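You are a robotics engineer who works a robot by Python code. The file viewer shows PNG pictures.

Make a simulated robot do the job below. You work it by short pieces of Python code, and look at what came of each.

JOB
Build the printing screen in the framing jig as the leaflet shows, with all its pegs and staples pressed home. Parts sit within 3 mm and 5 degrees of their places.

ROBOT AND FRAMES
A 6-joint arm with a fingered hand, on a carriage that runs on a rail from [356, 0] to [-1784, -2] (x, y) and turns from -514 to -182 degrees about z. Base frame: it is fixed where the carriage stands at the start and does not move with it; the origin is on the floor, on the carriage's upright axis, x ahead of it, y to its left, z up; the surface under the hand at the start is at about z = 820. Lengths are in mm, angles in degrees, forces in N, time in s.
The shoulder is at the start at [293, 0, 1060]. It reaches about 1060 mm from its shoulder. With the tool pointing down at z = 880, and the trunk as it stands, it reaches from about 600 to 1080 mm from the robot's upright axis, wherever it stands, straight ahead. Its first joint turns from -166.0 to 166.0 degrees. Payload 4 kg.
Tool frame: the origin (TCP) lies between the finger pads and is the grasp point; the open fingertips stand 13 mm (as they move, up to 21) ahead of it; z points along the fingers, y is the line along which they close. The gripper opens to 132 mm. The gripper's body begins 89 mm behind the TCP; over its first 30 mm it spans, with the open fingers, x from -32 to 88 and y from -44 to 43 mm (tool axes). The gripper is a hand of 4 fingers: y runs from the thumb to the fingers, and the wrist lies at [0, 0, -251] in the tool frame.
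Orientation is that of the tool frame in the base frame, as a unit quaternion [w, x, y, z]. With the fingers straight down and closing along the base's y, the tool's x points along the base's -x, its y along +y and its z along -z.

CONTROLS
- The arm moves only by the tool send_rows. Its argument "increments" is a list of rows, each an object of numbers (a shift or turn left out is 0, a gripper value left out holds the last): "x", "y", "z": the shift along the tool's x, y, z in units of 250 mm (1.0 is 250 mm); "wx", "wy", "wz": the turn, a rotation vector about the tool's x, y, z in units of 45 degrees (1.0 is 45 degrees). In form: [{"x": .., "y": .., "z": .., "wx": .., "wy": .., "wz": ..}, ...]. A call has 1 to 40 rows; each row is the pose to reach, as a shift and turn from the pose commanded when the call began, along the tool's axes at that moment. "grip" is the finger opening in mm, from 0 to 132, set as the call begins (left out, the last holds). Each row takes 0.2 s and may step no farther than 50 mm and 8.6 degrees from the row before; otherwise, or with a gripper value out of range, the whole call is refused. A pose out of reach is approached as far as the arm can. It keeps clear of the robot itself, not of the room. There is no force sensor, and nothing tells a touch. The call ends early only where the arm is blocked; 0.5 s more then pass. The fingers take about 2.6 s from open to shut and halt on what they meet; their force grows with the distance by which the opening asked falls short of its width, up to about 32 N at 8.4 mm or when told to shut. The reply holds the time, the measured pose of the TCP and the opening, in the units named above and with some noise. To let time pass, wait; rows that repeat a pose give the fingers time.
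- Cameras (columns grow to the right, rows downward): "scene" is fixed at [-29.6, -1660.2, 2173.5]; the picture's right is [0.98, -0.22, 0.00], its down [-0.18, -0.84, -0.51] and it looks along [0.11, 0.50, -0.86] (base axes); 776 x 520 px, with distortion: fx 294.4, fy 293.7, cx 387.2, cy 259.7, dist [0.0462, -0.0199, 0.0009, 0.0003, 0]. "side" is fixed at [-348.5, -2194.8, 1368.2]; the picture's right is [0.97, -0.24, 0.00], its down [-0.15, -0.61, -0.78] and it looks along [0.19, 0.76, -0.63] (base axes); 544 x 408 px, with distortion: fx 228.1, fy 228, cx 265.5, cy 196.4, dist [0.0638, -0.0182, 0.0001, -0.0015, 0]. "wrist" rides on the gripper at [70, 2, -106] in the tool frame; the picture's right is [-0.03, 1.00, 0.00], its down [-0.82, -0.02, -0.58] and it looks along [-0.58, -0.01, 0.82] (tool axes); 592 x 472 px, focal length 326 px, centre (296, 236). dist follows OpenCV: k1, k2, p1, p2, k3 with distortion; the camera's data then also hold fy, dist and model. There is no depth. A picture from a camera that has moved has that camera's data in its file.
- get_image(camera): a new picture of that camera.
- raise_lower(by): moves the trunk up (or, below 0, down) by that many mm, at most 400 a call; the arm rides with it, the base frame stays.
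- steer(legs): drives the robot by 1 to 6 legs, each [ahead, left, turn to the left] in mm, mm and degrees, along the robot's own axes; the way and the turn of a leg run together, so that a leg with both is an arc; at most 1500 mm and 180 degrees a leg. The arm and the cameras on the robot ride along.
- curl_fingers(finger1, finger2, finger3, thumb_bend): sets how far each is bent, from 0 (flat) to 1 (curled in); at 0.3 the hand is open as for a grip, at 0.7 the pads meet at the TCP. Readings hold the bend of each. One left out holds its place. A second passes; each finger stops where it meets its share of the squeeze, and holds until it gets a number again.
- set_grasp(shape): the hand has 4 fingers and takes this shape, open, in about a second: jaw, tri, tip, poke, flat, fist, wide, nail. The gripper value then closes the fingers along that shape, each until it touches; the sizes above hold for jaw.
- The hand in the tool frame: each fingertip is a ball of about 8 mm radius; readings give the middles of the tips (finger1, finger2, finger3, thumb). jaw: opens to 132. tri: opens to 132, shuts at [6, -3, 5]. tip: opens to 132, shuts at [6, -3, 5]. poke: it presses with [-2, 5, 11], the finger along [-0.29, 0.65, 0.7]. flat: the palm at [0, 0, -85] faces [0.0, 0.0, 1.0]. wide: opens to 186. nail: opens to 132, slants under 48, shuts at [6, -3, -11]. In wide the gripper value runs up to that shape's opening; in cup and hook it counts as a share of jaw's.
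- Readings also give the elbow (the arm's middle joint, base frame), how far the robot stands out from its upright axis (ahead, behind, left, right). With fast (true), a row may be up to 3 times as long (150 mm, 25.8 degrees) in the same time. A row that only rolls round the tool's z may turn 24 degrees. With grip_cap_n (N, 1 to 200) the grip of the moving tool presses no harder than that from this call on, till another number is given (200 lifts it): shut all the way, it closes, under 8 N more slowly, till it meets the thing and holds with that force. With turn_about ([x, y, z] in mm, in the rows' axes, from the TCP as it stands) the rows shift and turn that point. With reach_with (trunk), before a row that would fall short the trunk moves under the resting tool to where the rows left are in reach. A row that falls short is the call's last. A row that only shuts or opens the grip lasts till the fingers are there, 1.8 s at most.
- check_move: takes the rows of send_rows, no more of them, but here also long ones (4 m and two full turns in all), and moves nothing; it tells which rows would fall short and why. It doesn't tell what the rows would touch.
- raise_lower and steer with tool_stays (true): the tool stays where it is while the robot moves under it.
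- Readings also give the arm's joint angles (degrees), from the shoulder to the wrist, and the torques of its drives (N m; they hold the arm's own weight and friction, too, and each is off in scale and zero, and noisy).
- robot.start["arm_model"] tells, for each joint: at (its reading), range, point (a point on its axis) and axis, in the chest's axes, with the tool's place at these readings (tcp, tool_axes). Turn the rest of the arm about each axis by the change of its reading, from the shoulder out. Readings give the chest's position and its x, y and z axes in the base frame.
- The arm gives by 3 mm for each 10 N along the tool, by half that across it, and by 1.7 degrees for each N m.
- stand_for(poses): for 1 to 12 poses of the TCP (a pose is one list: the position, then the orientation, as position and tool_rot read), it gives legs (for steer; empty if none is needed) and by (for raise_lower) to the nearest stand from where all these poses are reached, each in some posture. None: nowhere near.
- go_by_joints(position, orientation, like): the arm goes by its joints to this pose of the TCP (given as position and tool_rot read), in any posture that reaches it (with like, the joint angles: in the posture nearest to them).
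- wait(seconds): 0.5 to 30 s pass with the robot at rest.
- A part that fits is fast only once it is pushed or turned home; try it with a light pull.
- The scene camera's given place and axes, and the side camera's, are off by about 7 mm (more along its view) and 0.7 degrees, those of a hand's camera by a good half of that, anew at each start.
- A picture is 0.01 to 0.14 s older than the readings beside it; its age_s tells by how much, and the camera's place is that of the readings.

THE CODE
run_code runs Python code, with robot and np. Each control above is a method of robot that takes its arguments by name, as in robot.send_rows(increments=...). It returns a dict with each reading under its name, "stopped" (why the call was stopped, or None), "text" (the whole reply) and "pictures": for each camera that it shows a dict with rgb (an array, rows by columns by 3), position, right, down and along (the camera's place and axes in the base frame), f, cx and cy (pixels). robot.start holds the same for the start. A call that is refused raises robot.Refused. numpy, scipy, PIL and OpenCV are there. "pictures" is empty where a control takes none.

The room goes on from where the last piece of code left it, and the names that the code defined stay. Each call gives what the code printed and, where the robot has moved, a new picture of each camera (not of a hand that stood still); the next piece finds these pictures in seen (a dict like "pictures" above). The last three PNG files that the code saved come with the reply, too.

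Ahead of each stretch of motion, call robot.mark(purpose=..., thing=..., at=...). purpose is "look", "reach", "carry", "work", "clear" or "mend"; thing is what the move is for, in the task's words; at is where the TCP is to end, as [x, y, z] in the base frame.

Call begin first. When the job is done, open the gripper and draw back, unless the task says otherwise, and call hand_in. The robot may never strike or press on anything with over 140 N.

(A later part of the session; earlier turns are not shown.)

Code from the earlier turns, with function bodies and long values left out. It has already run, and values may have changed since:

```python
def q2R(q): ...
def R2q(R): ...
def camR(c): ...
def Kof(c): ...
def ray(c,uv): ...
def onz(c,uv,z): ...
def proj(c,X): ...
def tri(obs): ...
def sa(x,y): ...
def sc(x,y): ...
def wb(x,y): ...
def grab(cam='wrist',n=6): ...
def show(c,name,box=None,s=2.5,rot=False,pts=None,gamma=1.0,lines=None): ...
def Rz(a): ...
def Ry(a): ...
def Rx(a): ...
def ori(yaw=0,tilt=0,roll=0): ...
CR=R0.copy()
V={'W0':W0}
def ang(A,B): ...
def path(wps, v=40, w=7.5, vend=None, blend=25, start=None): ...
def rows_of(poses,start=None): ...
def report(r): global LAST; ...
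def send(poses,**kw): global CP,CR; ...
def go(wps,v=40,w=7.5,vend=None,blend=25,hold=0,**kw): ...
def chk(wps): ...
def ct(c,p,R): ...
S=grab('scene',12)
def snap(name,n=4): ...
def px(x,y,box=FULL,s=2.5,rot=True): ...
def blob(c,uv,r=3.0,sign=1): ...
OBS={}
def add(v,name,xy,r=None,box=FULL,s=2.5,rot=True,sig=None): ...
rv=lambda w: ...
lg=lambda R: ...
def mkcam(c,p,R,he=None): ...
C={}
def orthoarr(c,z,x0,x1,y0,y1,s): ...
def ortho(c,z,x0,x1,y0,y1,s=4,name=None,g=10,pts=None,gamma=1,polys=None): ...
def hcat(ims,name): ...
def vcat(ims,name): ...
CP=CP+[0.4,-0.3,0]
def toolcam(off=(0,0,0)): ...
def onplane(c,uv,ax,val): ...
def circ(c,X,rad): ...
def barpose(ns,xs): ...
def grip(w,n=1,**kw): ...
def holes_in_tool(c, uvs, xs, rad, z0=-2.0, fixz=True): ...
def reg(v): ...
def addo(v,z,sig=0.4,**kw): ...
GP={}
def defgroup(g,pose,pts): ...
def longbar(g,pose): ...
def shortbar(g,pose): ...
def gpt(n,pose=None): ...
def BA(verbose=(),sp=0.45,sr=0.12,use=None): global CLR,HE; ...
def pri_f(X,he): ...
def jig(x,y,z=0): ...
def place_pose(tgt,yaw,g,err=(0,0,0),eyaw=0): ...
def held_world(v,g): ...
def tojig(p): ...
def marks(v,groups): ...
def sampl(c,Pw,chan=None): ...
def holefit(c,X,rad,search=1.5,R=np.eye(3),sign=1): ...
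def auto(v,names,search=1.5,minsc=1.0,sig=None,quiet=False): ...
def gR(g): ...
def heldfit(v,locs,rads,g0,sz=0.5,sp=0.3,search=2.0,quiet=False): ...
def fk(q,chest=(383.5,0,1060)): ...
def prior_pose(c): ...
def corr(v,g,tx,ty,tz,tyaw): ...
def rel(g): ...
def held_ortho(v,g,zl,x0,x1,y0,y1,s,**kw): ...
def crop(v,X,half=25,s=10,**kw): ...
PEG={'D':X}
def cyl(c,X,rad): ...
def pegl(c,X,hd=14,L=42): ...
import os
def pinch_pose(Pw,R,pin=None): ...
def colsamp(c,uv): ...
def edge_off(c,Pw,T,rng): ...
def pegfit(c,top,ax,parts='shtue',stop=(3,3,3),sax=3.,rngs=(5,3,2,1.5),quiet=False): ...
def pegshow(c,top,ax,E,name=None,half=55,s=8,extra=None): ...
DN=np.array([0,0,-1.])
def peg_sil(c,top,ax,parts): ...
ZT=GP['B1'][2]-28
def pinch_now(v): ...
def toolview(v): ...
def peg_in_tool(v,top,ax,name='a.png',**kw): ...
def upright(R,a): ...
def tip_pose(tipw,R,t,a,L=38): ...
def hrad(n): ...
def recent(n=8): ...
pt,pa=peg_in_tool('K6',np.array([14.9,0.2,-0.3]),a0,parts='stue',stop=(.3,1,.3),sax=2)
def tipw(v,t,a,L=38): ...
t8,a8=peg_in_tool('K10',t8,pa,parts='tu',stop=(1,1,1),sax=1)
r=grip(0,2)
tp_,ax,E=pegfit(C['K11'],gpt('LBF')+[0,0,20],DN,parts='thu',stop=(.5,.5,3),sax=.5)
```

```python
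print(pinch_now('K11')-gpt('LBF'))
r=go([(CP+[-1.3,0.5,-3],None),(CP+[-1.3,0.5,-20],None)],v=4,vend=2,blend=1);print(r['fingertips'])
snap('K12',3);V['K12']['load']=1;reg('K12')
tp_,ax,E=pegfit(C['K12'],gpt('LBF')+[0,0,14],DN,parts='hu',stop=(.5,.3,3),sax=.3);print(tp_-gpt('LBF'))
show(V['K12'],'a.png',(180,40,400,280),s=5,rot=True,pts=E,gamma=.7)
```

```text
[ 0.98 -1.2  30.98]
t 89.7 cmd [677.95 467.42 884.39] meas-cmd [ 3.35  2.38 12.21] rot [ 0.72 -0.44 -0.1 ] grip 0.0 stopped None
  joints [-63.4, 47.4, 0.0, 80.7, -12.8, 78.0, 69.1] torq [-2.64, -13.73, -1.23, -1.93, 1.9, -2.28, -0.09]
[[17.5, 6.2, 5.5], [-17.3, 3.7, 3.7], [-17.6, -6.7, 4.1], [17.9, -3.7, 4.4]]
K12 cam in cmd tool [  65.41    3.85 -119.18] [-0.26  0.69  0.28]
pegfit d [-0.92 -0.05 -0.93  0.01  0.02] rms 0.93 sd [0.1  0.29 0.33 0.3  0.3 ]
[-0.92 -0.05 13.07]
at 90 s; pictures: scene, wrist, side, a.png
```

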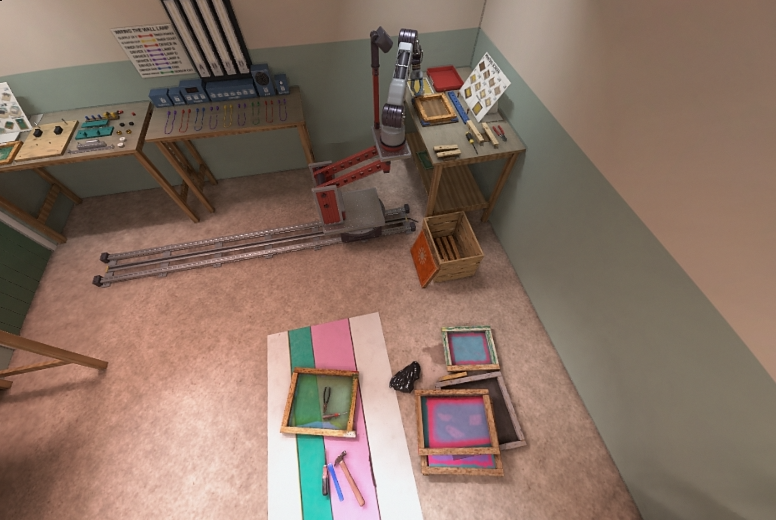

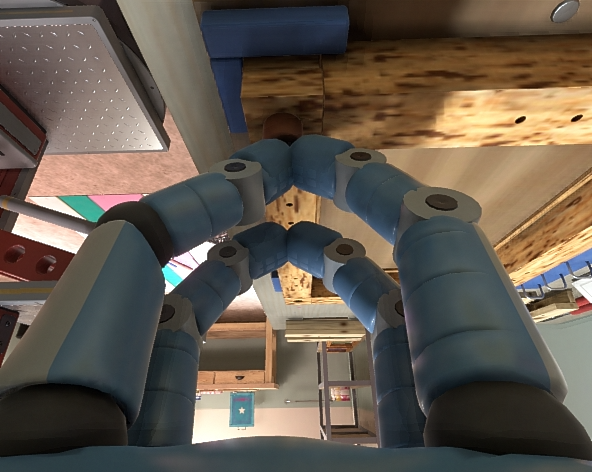

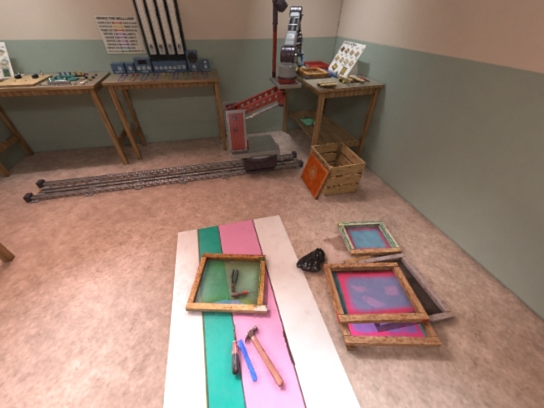

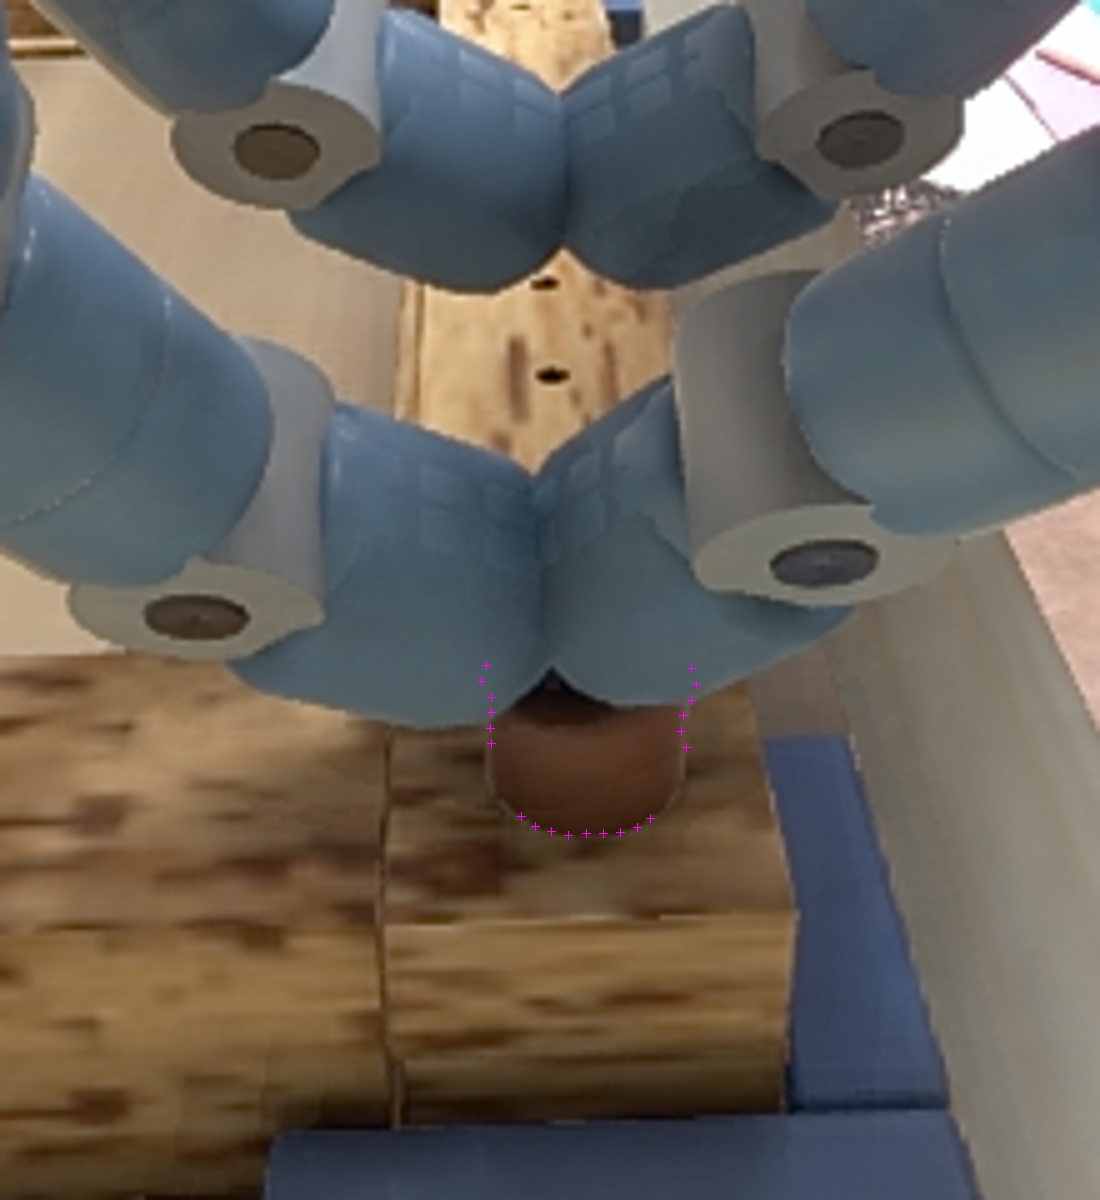

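```python
def pegheight(v,hole,others,guess=13):
    auto(v,others,minsc=2.2,search=2.5,quiet=True)
    # shift of the frame as seen in this view
    e=np.mean([onz(C[v],OBS[(v,n)][0],gpt(n)[2])-gpt(n) for n in others if (v,n) in OBS],0)
    tp_,ax,E=pegfit(C[v],gpt(hole)+e+[0,0,guess],DN,parts='hu',stop=(.2,.2,3),sax=.1,quiet=True);print(v,'shift',e,'head top over wood',tp_-gpt(hole)-e)
    for n in others: OBS.pop((v,n),None)
    return E
pegheight('K12','LBF',['LBa','LBb'])
z0=C['K12']['tp'][2]
r=go([(CP+[0,0,-4],None)],v=2,vend=2)
snap('K13',3);V['K13']['load']=1;reg('K13');print(C['K13']['tp']-C['K12']['tp'])
E=pegheight('K13','LBF',['LBa','LBb'])
hcat([show(V[v],'/tmp/x.png',(230,60,350,190),s=6,rot=True,gamma=.7) for v in('K12','K13')],'a.png')
```

```text
K12 shift [-0.07 -0.9   0.  ] head top over wood [-0.42 -0.02 12.18]
t 90.6 cmd [677.95 467.42 880.39] meas-cmd [ 3.35  2.88 15.71] rot [ 1.   -0.52 -0.08] grip 0.0 stopped None
  joints [-63.4, 47.3, 0.0, 80.9, -12.8, 77.6, 69.2] torq [-3.4, -8.87, -1.61, -0.24, 2.61, -2.86, -0.15]
K13 cam in cmd tool [  63.15    3.04 -122.61] [-0.45  1.03  0.41]
[-0.09  0.43 -0.28]
K13 shift [-0.1 -1.1  0. ] head top over wood [-0.68  0.03 11.76]
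at 91 s; pictures: scene, wrist, side, x.png, a.png
```

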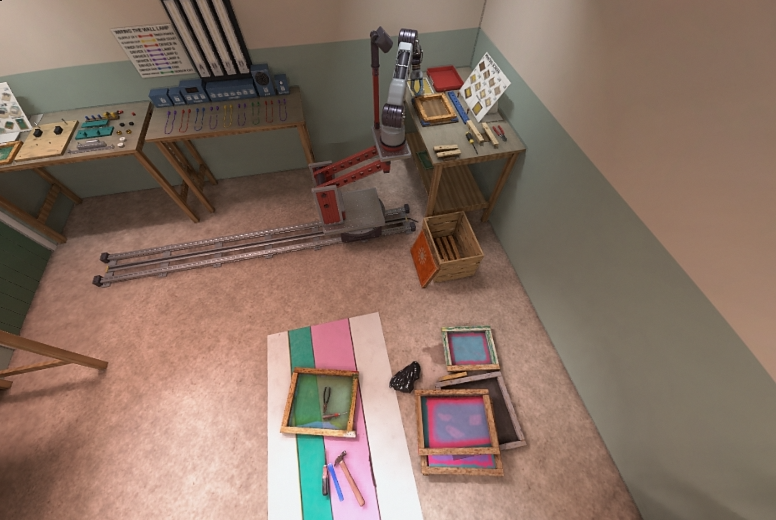

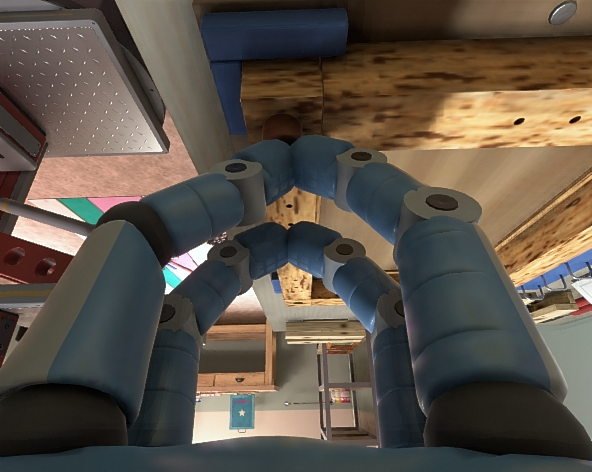

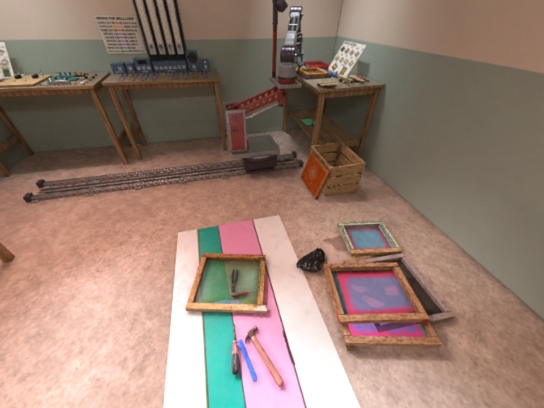

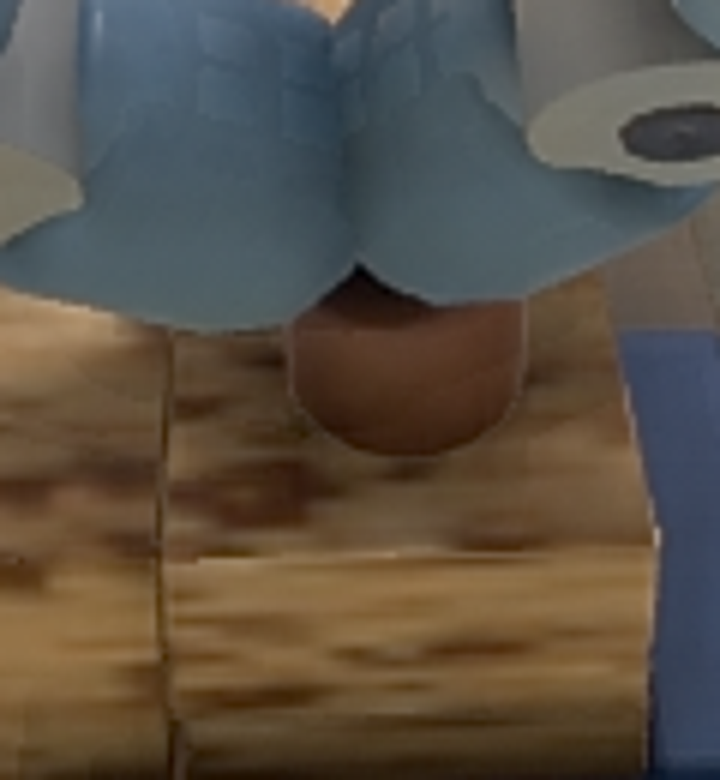

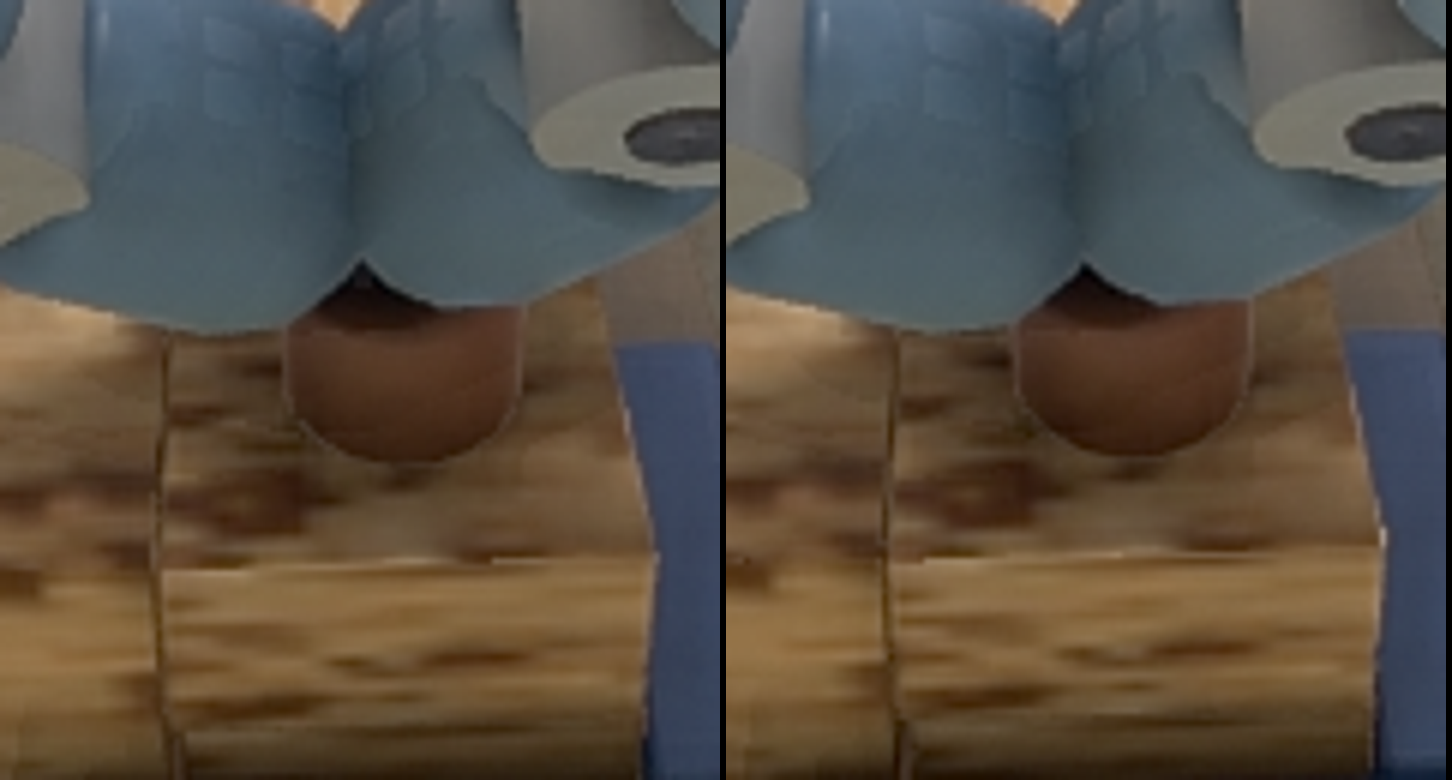

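```python
b1=onz(C['D1'],px(950,235),ZT);b2=onz(C['D2'],px(950,153),ZT);print('tray foot',b1,b2)
print('tray rim',onplane(C['D1'],px(950,137),1,b1[1]),onplane(C['D1'],px(950,137),1,b1[1]-4))
print('K1 rim corner',[onz(C['K1'],px(80,1122),z) for z in (855,862,870)])
reg('L')
print('leaflet br',tri([(C['W0'],px(892,394)),(C['H1'],px(913,166)),(C['B'],px(570,348))]))
print('leaflet panel corner',tri([(C['W0'],px(888,239)),(C['L'],px(1079,1069)),(C['B'],px(535,168))]))
print('leaflet upper',tri([(C['W0'],px(546,77)),(C['L'],px(587,852))]))
hcat([crop(v,[1012,470,845],45,5) for v in ['W0','H1','K2']],'a.png')
show(S,'b.png',(440,80,480,125),s=20,pts=proj(S,[[1012,470,860],[1012,470,822],[928.7,536.5,860],[928.7,536.5,822],[1017.5,261.3,860],[1017.5,261.3,822]]))
```

```text
tray foot [973.94 578.73 821.83] [968.51 575.64 821.83]
tray rim [966.01 578.73 859.32] [964.9  574.73 861.22]
K1 rim corner [array([883.83, 578.5 , 855.  ]), array([879.1 , 578.89, 862.  ]), array([873.69, 579.35, 870.  ])]
leaflet br (array([1059.61,  135.86,  824.82]), [array([ 0.04, -0.04]), array([0.04, 0.24]), array([-0.09, -0.11])])
leaflet panel corner (array([1104.61,  145.22,  908.48]), [array([ 0.12, -0.08]), array([-0.47,  0.79]), array([ 0.24, -0.49])])
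leaflet upper (array([1148.69,  345.08,  983.59]), [array([ 0.19, -0.01]), array([-0.25,  0.02])])
W0 (403, 254, 493, 344)
H1 (539, 351, 629, 441)
K2 (686, 181, 776, 271)
at 91 s; pictures: tmp.png, a.png, b.png
```

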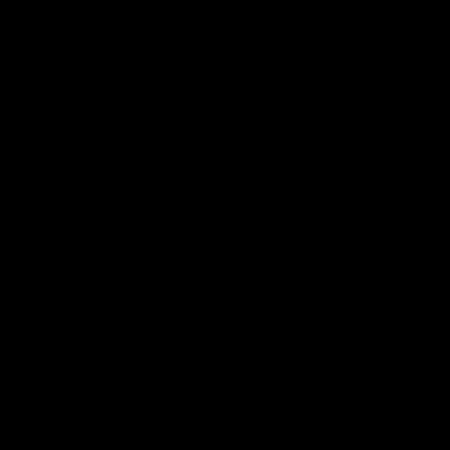

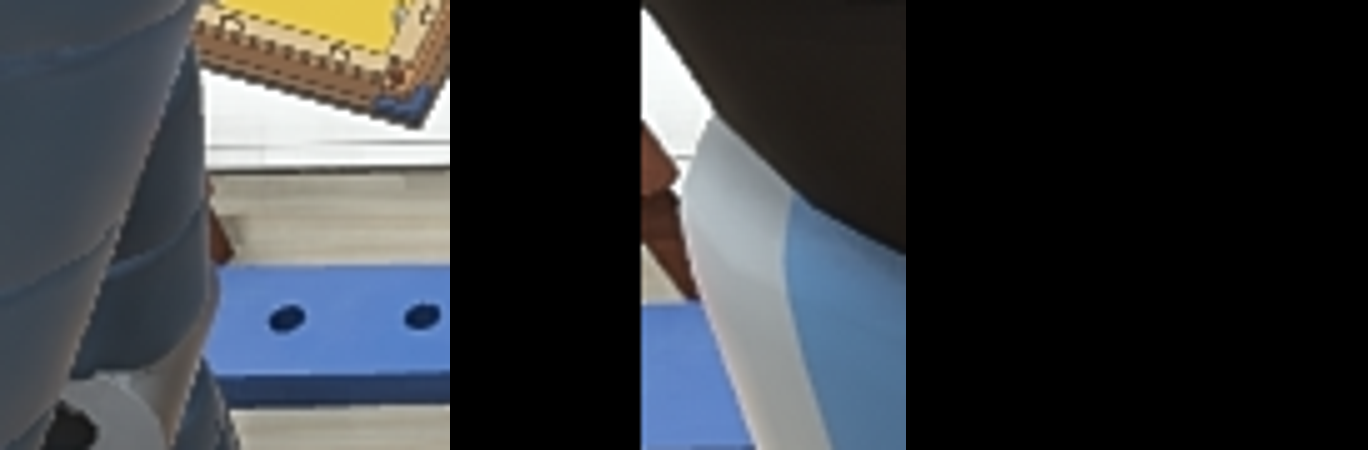

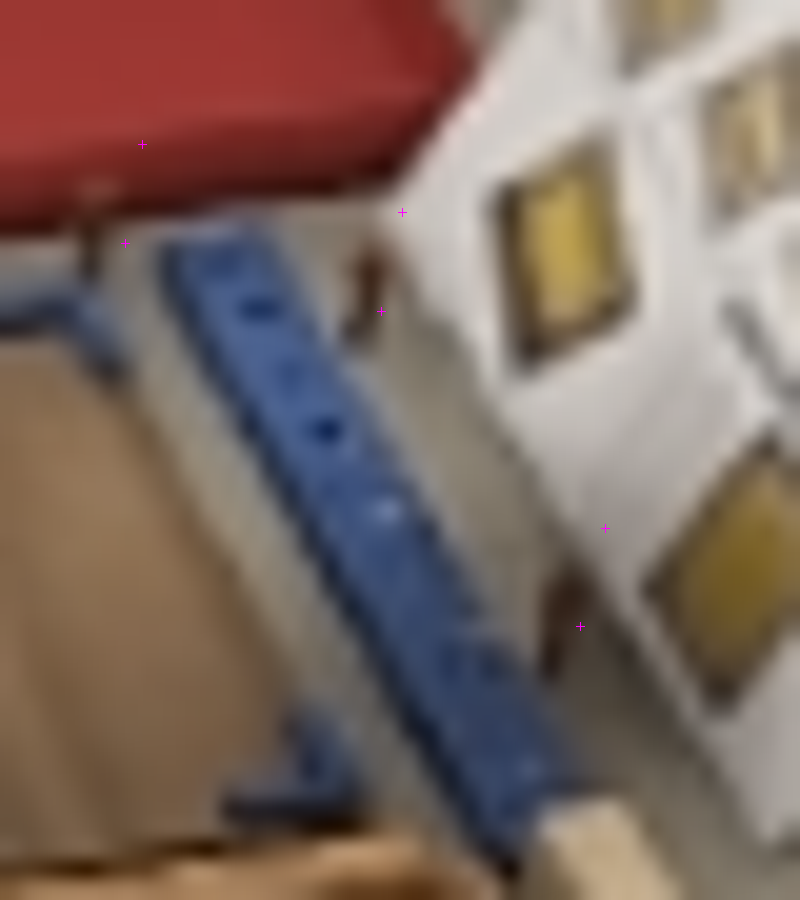

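```python
def crop(v,X,half=25,s=10,**kw):
    u=proj(C[v],X); box=(int(u[0]-half),int(u[1]-half),int(u[0]+half),int(u[1]+half)); print(v,box)
    return show(V[v],'/tmp/x.jpg',box,s=s,rot=True,**kw)
os.remove('tmp.png')
ZT=GP['B1'][2]-28; ZF=GP['FB'][2]; print(ZT,ZF)
PEG['B']=np.array([928.7,537,ZT+38]);PEG['C']=np.array([1021,476,ZT+38]);PEG['D']=np.array([1017.8,261.3,ZT+38])
robot.mark(purpose='reach',thing='second peg',at=pinch_pose(PEG['B']-[0,0,5.5],ori(22,30))[0].tolist())
p,R=pinch_pose(PEG['B']+[-0.5,-1,14],ori(22,30))
r=go([(CP+[0,0,45],None),(p+[-10,-8,25],R),(p,R)],v=35,w=8,blend=15,vend=4,grip=28,hold=1);print(r['fingertips'])
snap('M1');reg('M1')
top,ax,E=pegfit(C['M1'],PEG['B'],DN,stop=(3,3,.3),sax=.1,rngs=(7,5,3,2,1.5));print(top)
show(V['M1'],'a.png',rot=True,pts=np.vstack([E,marks('M1',['NB','LB','FB','RB','jig','rack'])]),lines=pegl(C['M1'],PEG['C'],12,38))
```

```text
821.8715820525413 861.8779513753857
t 94.8 cmd [940.57 541.   886.77] meas-cmd [0.53 1.2  2.53] rot [0.   0.23 0.11] grip 26.8 stopped None
  joints [-48.3, 48.4, 0.0, 80.5, -29.0, 26.8, -40.6] torq [-0.26, -29.95, -0.75, -8.53, -0.46, -0.47, -0.01]
[[18.2, 22.0, 5.3], [-18.1, 22.1, 5.6], [-17.5, -22.2, 6.1], [17.5, -21.9, 6.2]]
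M1 cam in cmd tool [  68.54    2.95 -107.27] [-0.14  0.27 -0.06]
pegfit d [ 0.11  1.99 -0.54  0.06 -0.02] rms 0.84 sd [0.18 0.08 0.2  0.09 0.09]
[928.81 538.99 859.33]
at 95 s; pictures: scene, wrist, side, a.png
```

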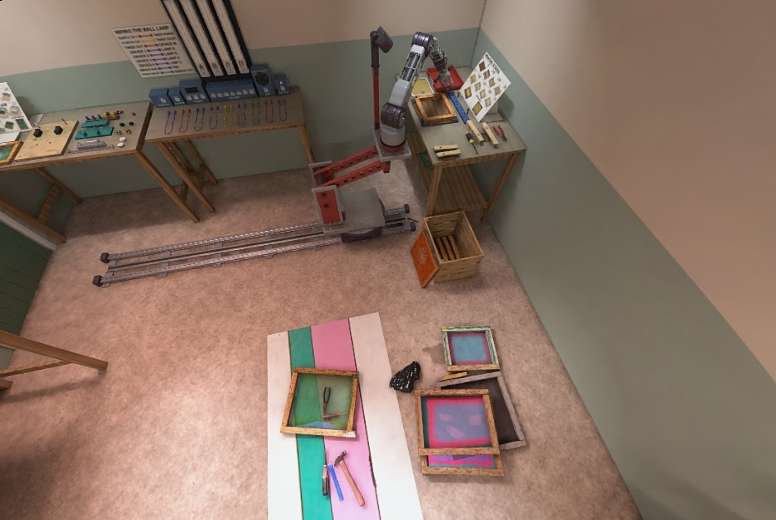

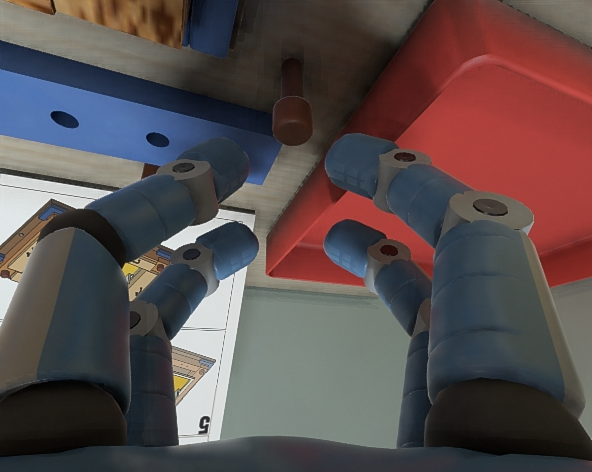

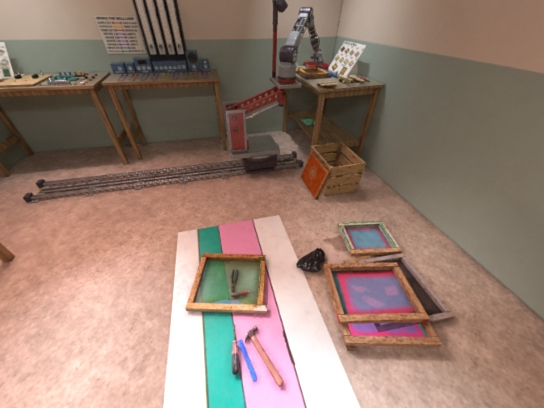

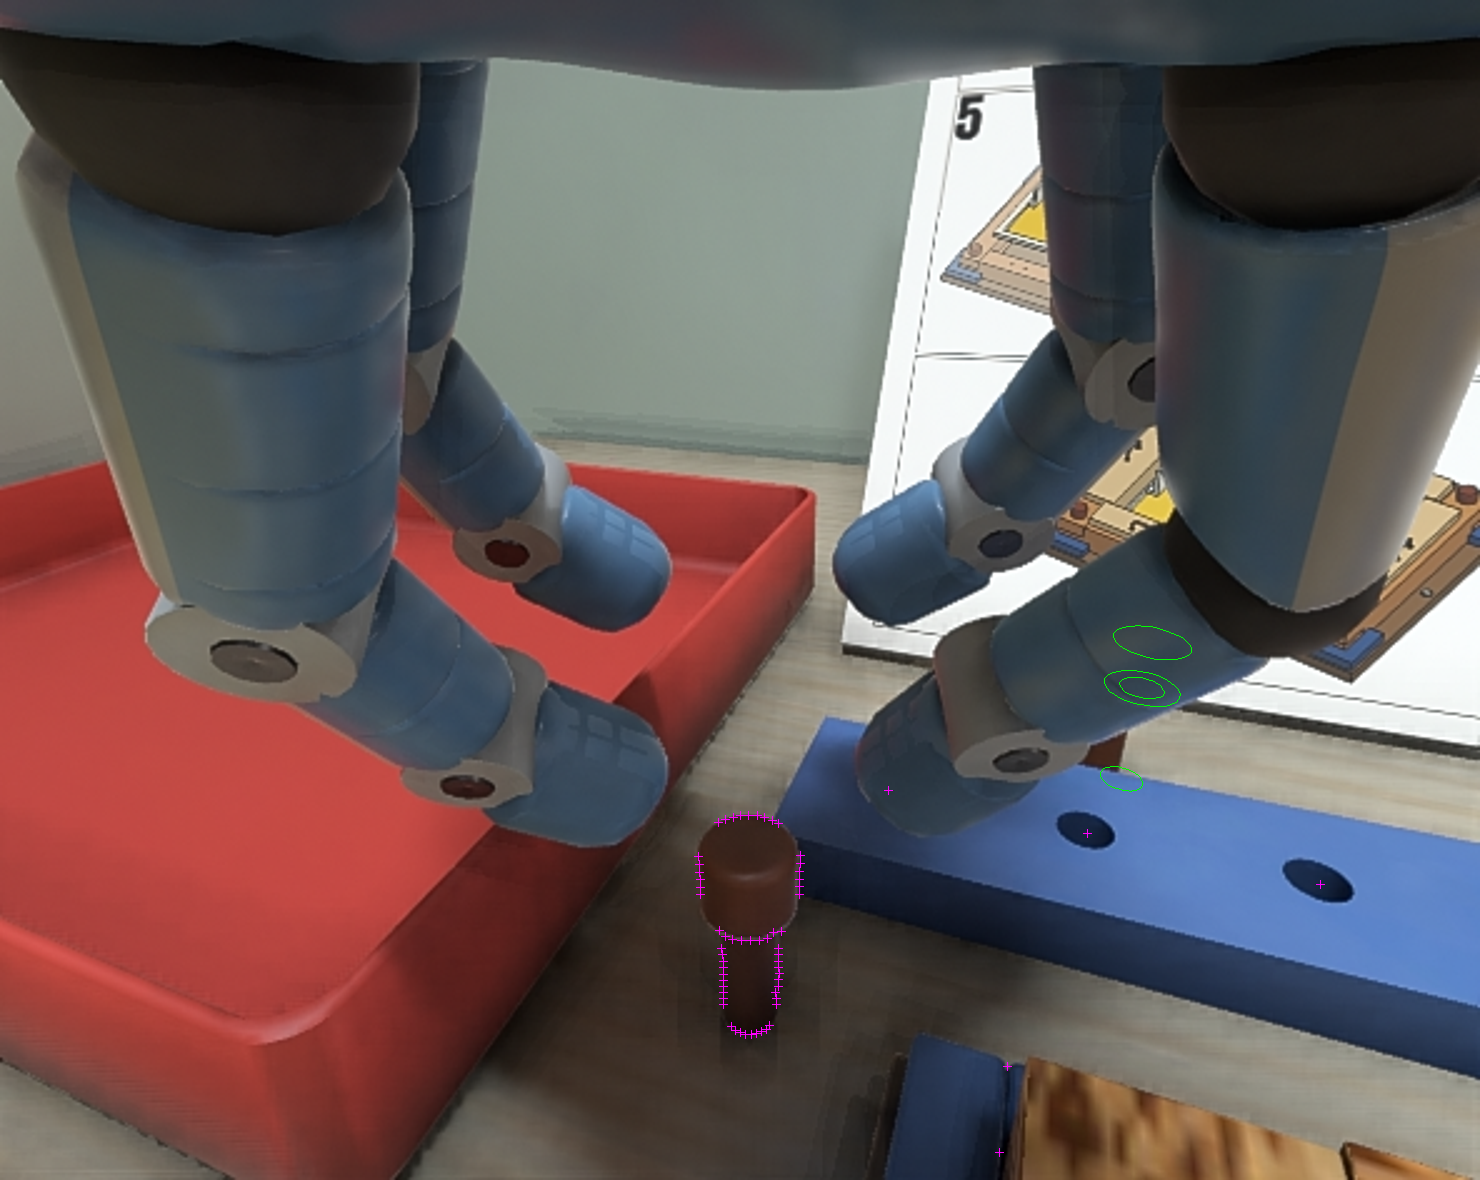

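```python
print('rim',tri([(C['M1'],px(275,1040)),(C['K1'],px(85,1122))]),onz(C['M1'],px(500,800),860),onz(C['M1'],px(800,500),860))
def peg_down(v,top,nv):
    d=top-[0,0,5.5]-pinch_now(v);print('d',d)
    r=go([(CP+d*[1,1,.3],None),(CP+d,None)],v=8,vend=2,blend=2,hold=1)
    snap(nv,3);reg(nv)
    top2,ax,E=pegfit(C[nv],top,DN,stop=(3,3,.3),sax=.1);e=top2-pinch_now(nv);print('peg - pinch',e)
    return top2,e
def peg_close(v,top2,e,nv):
    d=e-[0,0,5.5]
    r=send([(CP+d,CR)]*3,grip=0,grip_cap_n=7);print(r['fingertips'])
    snap(nv,3);reg(nv)
    t0=C[nv]['tR'].T@(top2-C[nv]['tp']);a0=C[nv]['tR'].T@DN
    return peg_in_tool(nv,t0,a0,parts='stue',stop=(.5,1.5,.5),sax=2)
top2,e=peg_down('M1',top,'M2')
if np.abs(e-[0,0,5.5]).max()<2: pt,pa=peg_close('M2',top2,e,'M3')
```

```text
rim (array([877.2 , 578.86, 862.5 ]), [array([-0.76,  2.08]), array([-1.46,  0.24])]) [924.15 582.01 860.  ] [1091.98  580.76  860.  ]
d [  0.26   2.25 -21.84]
t 95.8 cmd [940.82 543.25 864.93] meas-cmd [1.08 0.65 1.77] rot [0.   0.23 0.11] grip 26.7 stopped None
  joints [-48.4, 50.4, 0.0, 80.2, -30.8, 25.2, -38.5] torq [0.74, -28.43, -1.49, -8.6, -0.28, -0.53, -0.01]
M2 cam in cmd tool [  69.07    2.38 -108.66] [-0.13  0.19 -0.2 ]
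pegfit d [-0.45  0.33  0.22  0.02  0.08] rms 0.77 sd [0.18 0.08 0.16 0.09 0.08]
peg - pinch [-0.66  0.83  5.44]
t 96.9 cmd [940.16 544.08 864.87] meas-cmd [ 0.34 -0.18 -0.57] rot [0.   0.23 0.11] grip 9.6 stopped None
  joints [-48.5, 50.6, 0.0, 80.1, -30.9, 25.3, -38.3] torq [0.09, -29.59, -1.07, -8.53, -0.45, -0.36, 0.09]
[[18.0, 16.2, 4.8], [-18.9, 9.8, 4.8], [-18.1, -9.6, 5.8], [19.6, -13.8, 6.1]]
M3 cam in cmd tool [  68.9     1.43 -106.56] [-0.15  0.09  0.04]
pegfit d [-0.02  1.05  1.28 -1.22  1.92] rms 0.81 sd [0.14 0.15 0.29 0.25 0.32]
  peg top in tool [14.24  1.28 -0.58] axis world [-0.45 -2.22] tip world [928.27 539.06 820.48]
at 97 s; pictures: scene, wrist, side, a.png
```

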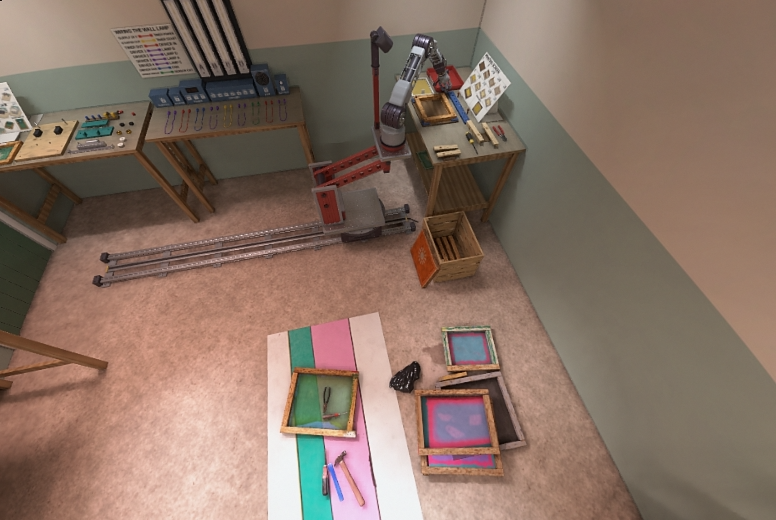

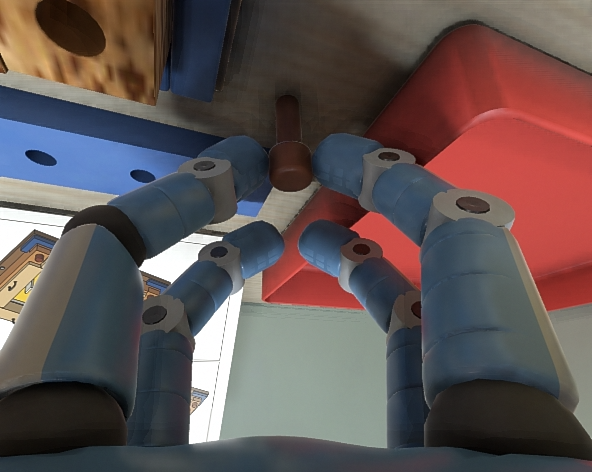

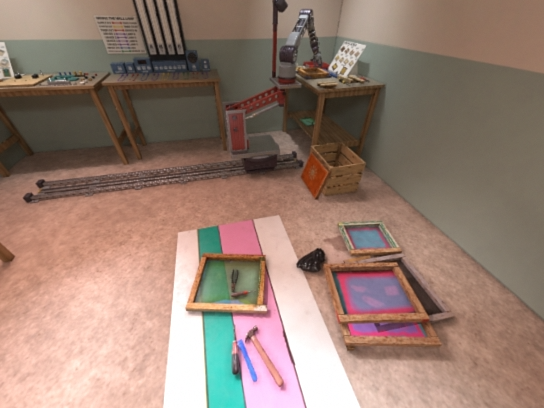

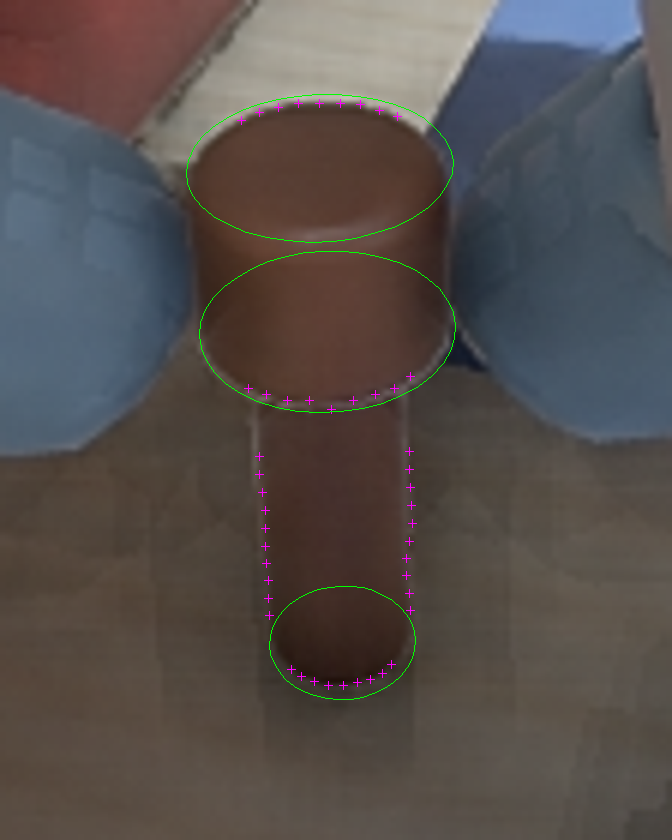

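```python
r=grip(0,2,grip_cap_n=24)
snap('M4',3);reg('M4')
a0=C['M4']['tR'].T@DN
pt,pa=peg_in_tool('M4',C['M4']['tR'].T@(top2-C['M4']['tp']),a0,parts='stue',stop=(.4,1.5,.4),sax=2,name='/tmp/x.jpg')
robot.mark(purpose='carry',thing='second peg',at=(gpt('LBN')+[13,0,25]).tolist())
Rn=upright(ori(10,30),pa)
p,R=tip_pose(gpt('LBN')+[-0.5,-1,7],Rn,pt,pa)
r=go([(CP+[0,0,56],None),(p+[0,0,8],R),(p,R)],v=25,blend=10,vend=3,hold=1);print(r['fingertips'])
snap('M5');reg('M5')
pt,pa=peg_in_tool('M5',pt,pa,parts='stue',stop=(.3,1,.3),sax=2)
def circ3(X,rad): t=np.linspace(0,6.3,40);return np.array(X)+rad*np.c_[np.cos(t),np.sin(t),0*t]
def arcfit(c,X,rad,span=85,search=2.5):
    X=np.array(X,float); v=c['position']-X; a0=np.arctan2(v[1],v[0]); t=a0+np.radians(np.linspace(-span,span,36)); e=np.c_[np.cos(t),np.sin(t),0*t]
    w=0.35;best=X
    for rng,st in ((search,.25),(.3,.05)):
        o=np.arange(-rng,rng+1e-6,st); G=np.stack(np.meshgrid(o,o,[0],indexing='ij'),-1).reshape(-1,3)+best
        sc_=sum(np.clip((sampl(c,G[:,None]+e*(rad+w*k))-sampl(c,G[:,None]+e*max(rad-w*k,0))),-3,6).mean(1) for k in (.5,1))/2
        k=np.argmax(sc_);best=G[k]
    return best,sc_[k]
def hole_vs_tip(v,hole,name='b.png',span=100):
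    h,s_=arcfit(C[v],gpt(hole),5.5,span);t=tipw(v,pt,pa);print('hole shift',h-gpt(hole),'score %.1f'%s_,'tip - hole',t-h)
    ortho(C[v],h[2],h[0]-20,h[0]+20,h[1]-20,h[1]+20,14,name,gamma=.6,pts=[h,t],polys=[circ3(h,5.5)]);return h,t
h,t=hole_vs_tip('M5','LBN')
```

```text
t 97.7 cmd [940.16 544.08 864.87] meas-cmd [ 0.34 -0.18 -0.67] rot [0.   0.23 0.11] grip 6.4 stopped None
  joints [-48.5, 50.6, 0.0, 80.1, -31.0, 25.3, -38.3] torq [0.24, -30.01, -1.23, -8.63, -0.41, -0.35, 0.0]
  tips [[18.4, 13.8, 5.2], [-16.8, 5.2, 3.7], [-18.4, -4.9, 4.2], [17.1, -11.9, 3.6]] [0.67, 0.72, 0.72, 0.67]
M4 cam in cmd tool [  68.92    1.4  -106.34] [-0.15  0.08  0.04]
pegfit d [ 0.37  1.39 -0.05 -0.51  0.34] rms 1.12 sd [0.14 0.2  0.27 0.26 0.38]
  peg top in tool [14.66  1.68 -2.01] axis world [-0.36 -0.5 ] tip world [927.28 540.14 821.41]
t 99.5 cmd [903.13 481.46 912.57] meas-cmd [ 1.17 -0.06  0.93] rot [ 0.12  0.09 -0.11] grip 6.3 stopped None
  joints [-49.2, 40.0, 0.0, 93.3, -41.3, 28.4, -16.9] torq [0.46, -26.45, -1.15, -8.77, -0.36, -0.11, 0.0]
[[18.4, 13.8, 5.2], [-16.8, 5.2, 3.7], [-18.4, -4.9, 4.2], [17.1, -11.9, 3.6]]
M5 cam in cmd tool [  69.35    1.92 -107.75] [-0.09  0.12  0.18]
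pegfit d [-0.26  0.3   0.19 -0.51  1.1 ] rms 0.77 sd [0.12 0.15 0.22 0.25 0.31]
  peg top in tool [14.4   1.98 -1.83] axis world [-0.45 -1.07] tip world [890.14 479.98 870.01]
hole shift [-0.35 -1.05  0.  ] score 2.6 tip - hole [ 0.62 -0.75  8.1 ]
at 100 s; pictures: scene, wrist, side, a.png, b.png
```

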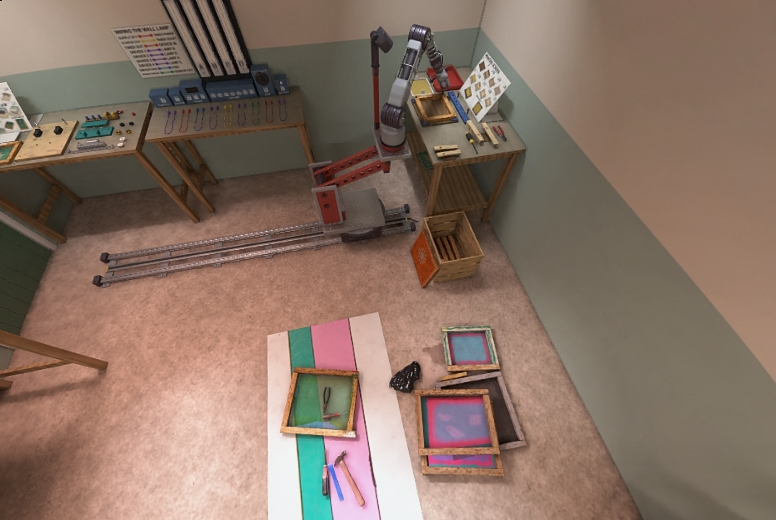

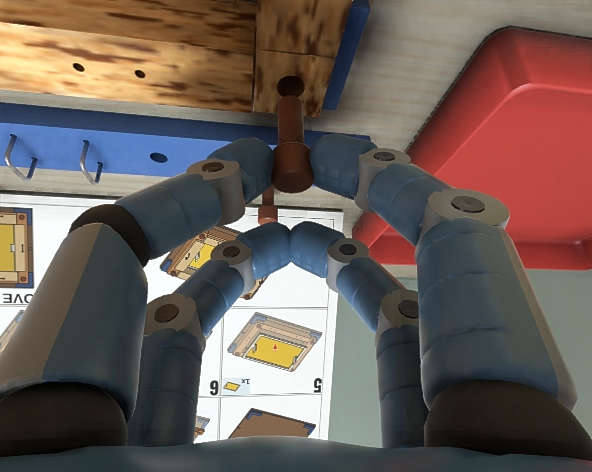

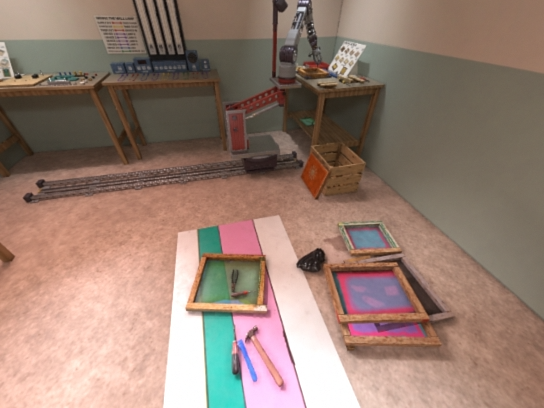

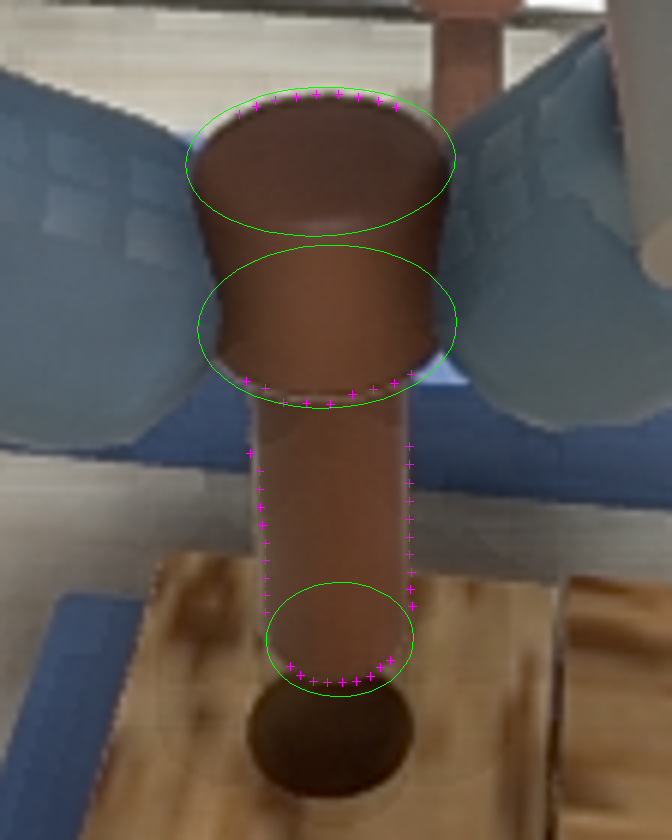

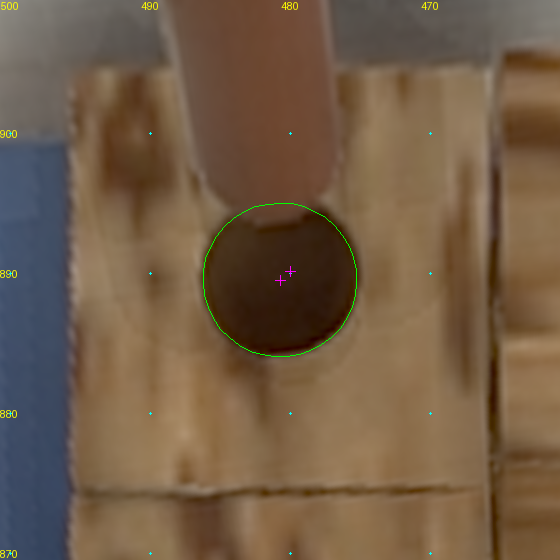

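```python
eF=np.mean([holefit(C['M5'],gpt(n),1.8,2.5)[0]-gpt(n) for n in ('FBc','FBd')],0);low=gpt('FBF')+eF;print(eF,'lower - upper',low-h)
def feed(v,h,bias,depth,nv,t,side=(0,0)):
    Rn=upright(C[v]['tR'],pa)@C[v]['tR'].T@CR
    tl=pt+pa*38
    base=CP+CR@tl-Rn@tl     # same tip, new orientation
    d=h+np.r_[bias,0]-t
    r=go([(base+[d[0],d[1],d[2]+2.5],Rn),(base+d+[0,0,-4],None),(base+d+np.r_[side,-depth],None)],v=4,vend=2,blend=1)
    snap(nv,3);reg(nv)
    t8,a8=peg_in_tool(nv,pt,pa,parts='tu',stop=(.5,1,.5),sax=1)
    print('tip - hole',tipw(nv,t8,a8)-h);return t8,a8
robot.mark(purpose='work',thing='second peg',at=(CP+[0,0,-28]).tolist())
t8,a8=feed('M5',h,0.2*(low-h)[:2],12,'M6',t,0.5*(low-h)[:2])
```

```text
[ 0.1  -0.58  0.  ] lower - upper [  1.61  -0.24 -14.03]
t 101.0 cmd [903.3  481.22 892.6 ] meas-cmd [ 0.   -0.62  3.5 ] rot [ 0.04  0.38 -0.2 ] grip 6.4 stopped None
  joints [-49.1, 41.2, 0.0, 94.4, -44.8, 25.8, -12.6] torq [-0.51, -24.31, -1.33, -6.46, -0.09, -0.2, 0.02]
M6 cam in cmd tool [  67.93    2.51 -110.17] [0.19 0.27 0.19]
pegfit d [ 0.   -0.49 -0.62  1.19 -0.37] rms 0.92 sd [0.18 0.2  0.39 0.88 0.94]
  peg top in tool [14.41  1.49 -2.44] axis world [0.92 0.42] tip world [890.33 480.42 853.05]
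tip - hole [ 0.81 -0.31 -8.86]
at 101 s; pictures: scene, wrist, side, a.png
```

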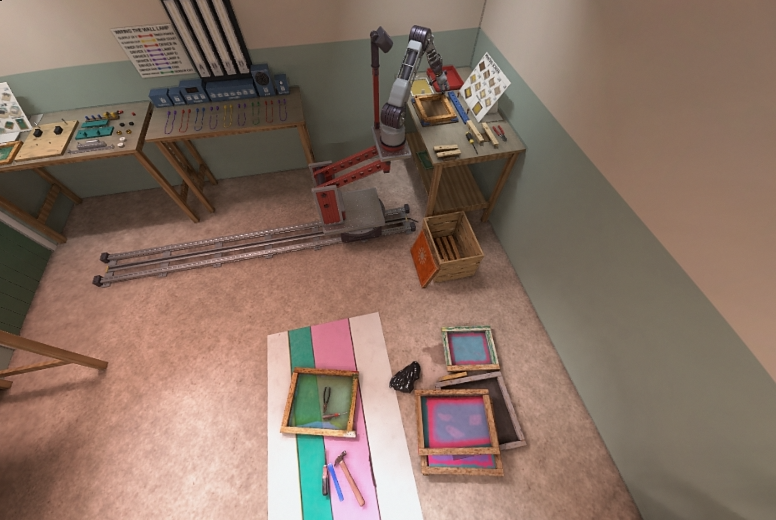

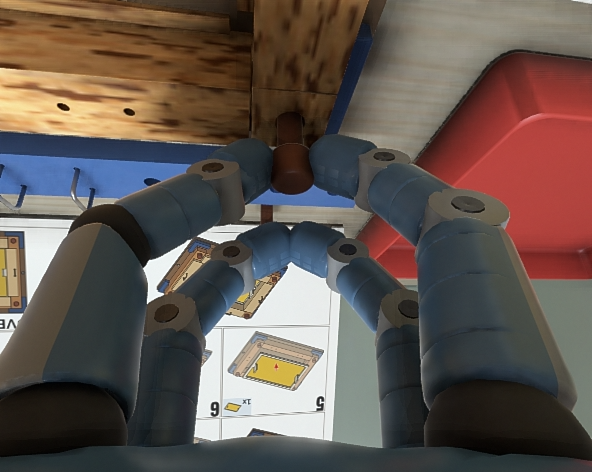

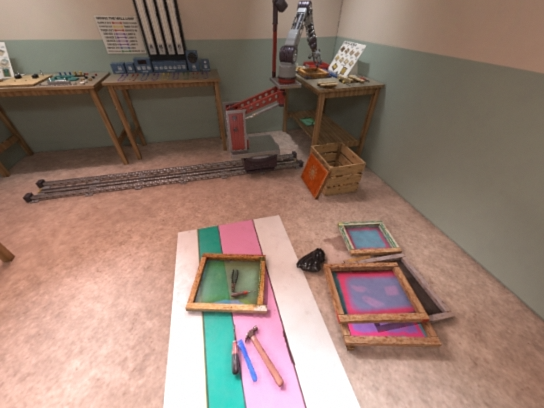

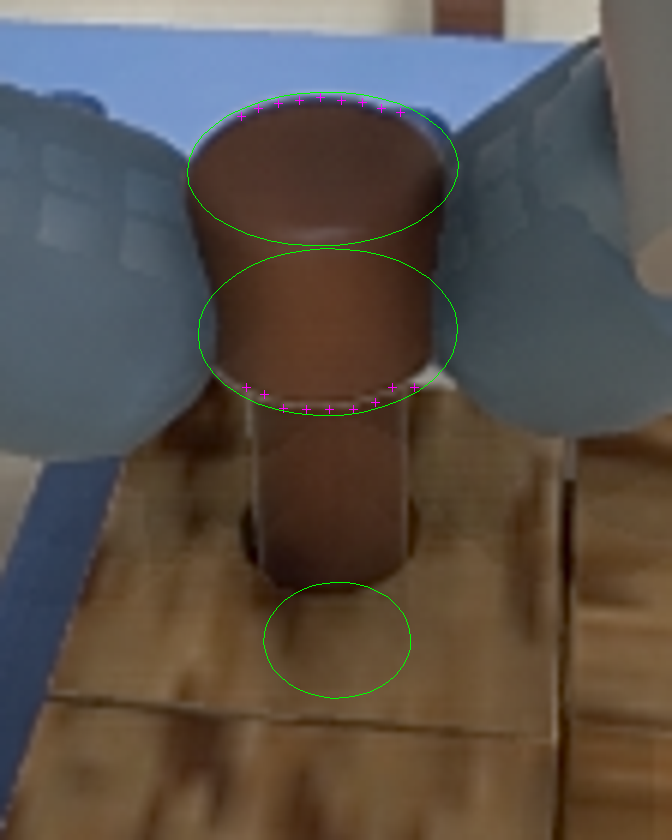

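```python
def push_and_shut(dz,nv,hole,side=(0,0),guess=21):
    r=go([(CP+np.r_[side,-dz],None)],v=3,vend=2)
    dev=r['position'][2]-CP[2]; u=max(dev-1,0)
    r=send([(CP+[0,0,u],CR),(CP+[0,0,u+1.5],CR),(CP+[0,0,u+6],CR),(CP+[0,0,u+14],CR),(CP+[0,0,u+20.5],CR)],grip=24,grip_cap_n=200)
    r=grip(0,1)
    snap(nv,3);reg(nv)
    tp_,ax,E=pegfit(C[nv],gpt(hole)+[0,0,guess],DN,parts='hu',stop=(1.5,1.5,3),sax=.5,rngs=(8,5,3,2));print('head top',tp_-gpt(hole),'pinch',pinch_now(nv)-gpt(hole))
    show(V[nv],'a.png',(200,40,380,220),s=5,rot=True,pts=E,gamma=.7)
    return tp_
tp_=push_and_shut(10,'M7','LBN',(0.5,0))
```

```text
t 102.1 cmd [903.8  481.22 882.6 ] meas-cmd [-1.5   1.18  4.8 ] rot [ 0.04  0.38 -0.2 ] grip 6.5 stopped None
  joints [-49.1, 42.0, 0.0, 94.4, -45.8, 25.2, -11.5] torq [-0.78, -20.39, -1.1, -4.25, 0.19, -0.44, -0.01]
t 103.5 cmd [903.8  481.22 906.9 ] meas-cmd [ 0.4  -0.22  1.6 ] rot [ 0.04  0.38 -0.2 ] grip 23.9 stopped None
  joints [-49.1, 40.1, 0.0, 94.3, -43.0, 26.6, -14.7] torq [0.1, -26.29, -1.15, -7.94, -0.49, -0.08, 0.08]
t 105.0 cmd [903.8  481.22 906.9 ] meas-cmd [ 0.5  -0.42  1.3 ] rot [ 0.04  0.38 -0.2 ] grip 0.0 stopped None
  joints [-49.0, 40.1, 0.0, 94.3, -43.0, 26.6, -14.7] torq [-0.01, -26.17, -1.17, -8.18, -0.46, -0.16, 0.02]
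  tips [[17.9, 4.2, 5.2], [-17.6, 3.8, 3.7], [-18.0, -5.0, 3.9], [18.6, -4.1, 3.9]] [0.71, 0.72, 0.72, 0.71]
M7 cam in cmd tool [  68.68    2.01 -107.48] [0.03 0.41 0.17]
pegfit d [ 2.55 -0.82 -1.02  0.03 -0.11] rms 0.89 sd [0.66 0.12 0.7  0.5  0.48]
head top [ 2.55 -0.82 19.98] pinch [ 1.44 -3.16 32.96]
at 105 s; pictures: scene, wrist, side, a.png
```

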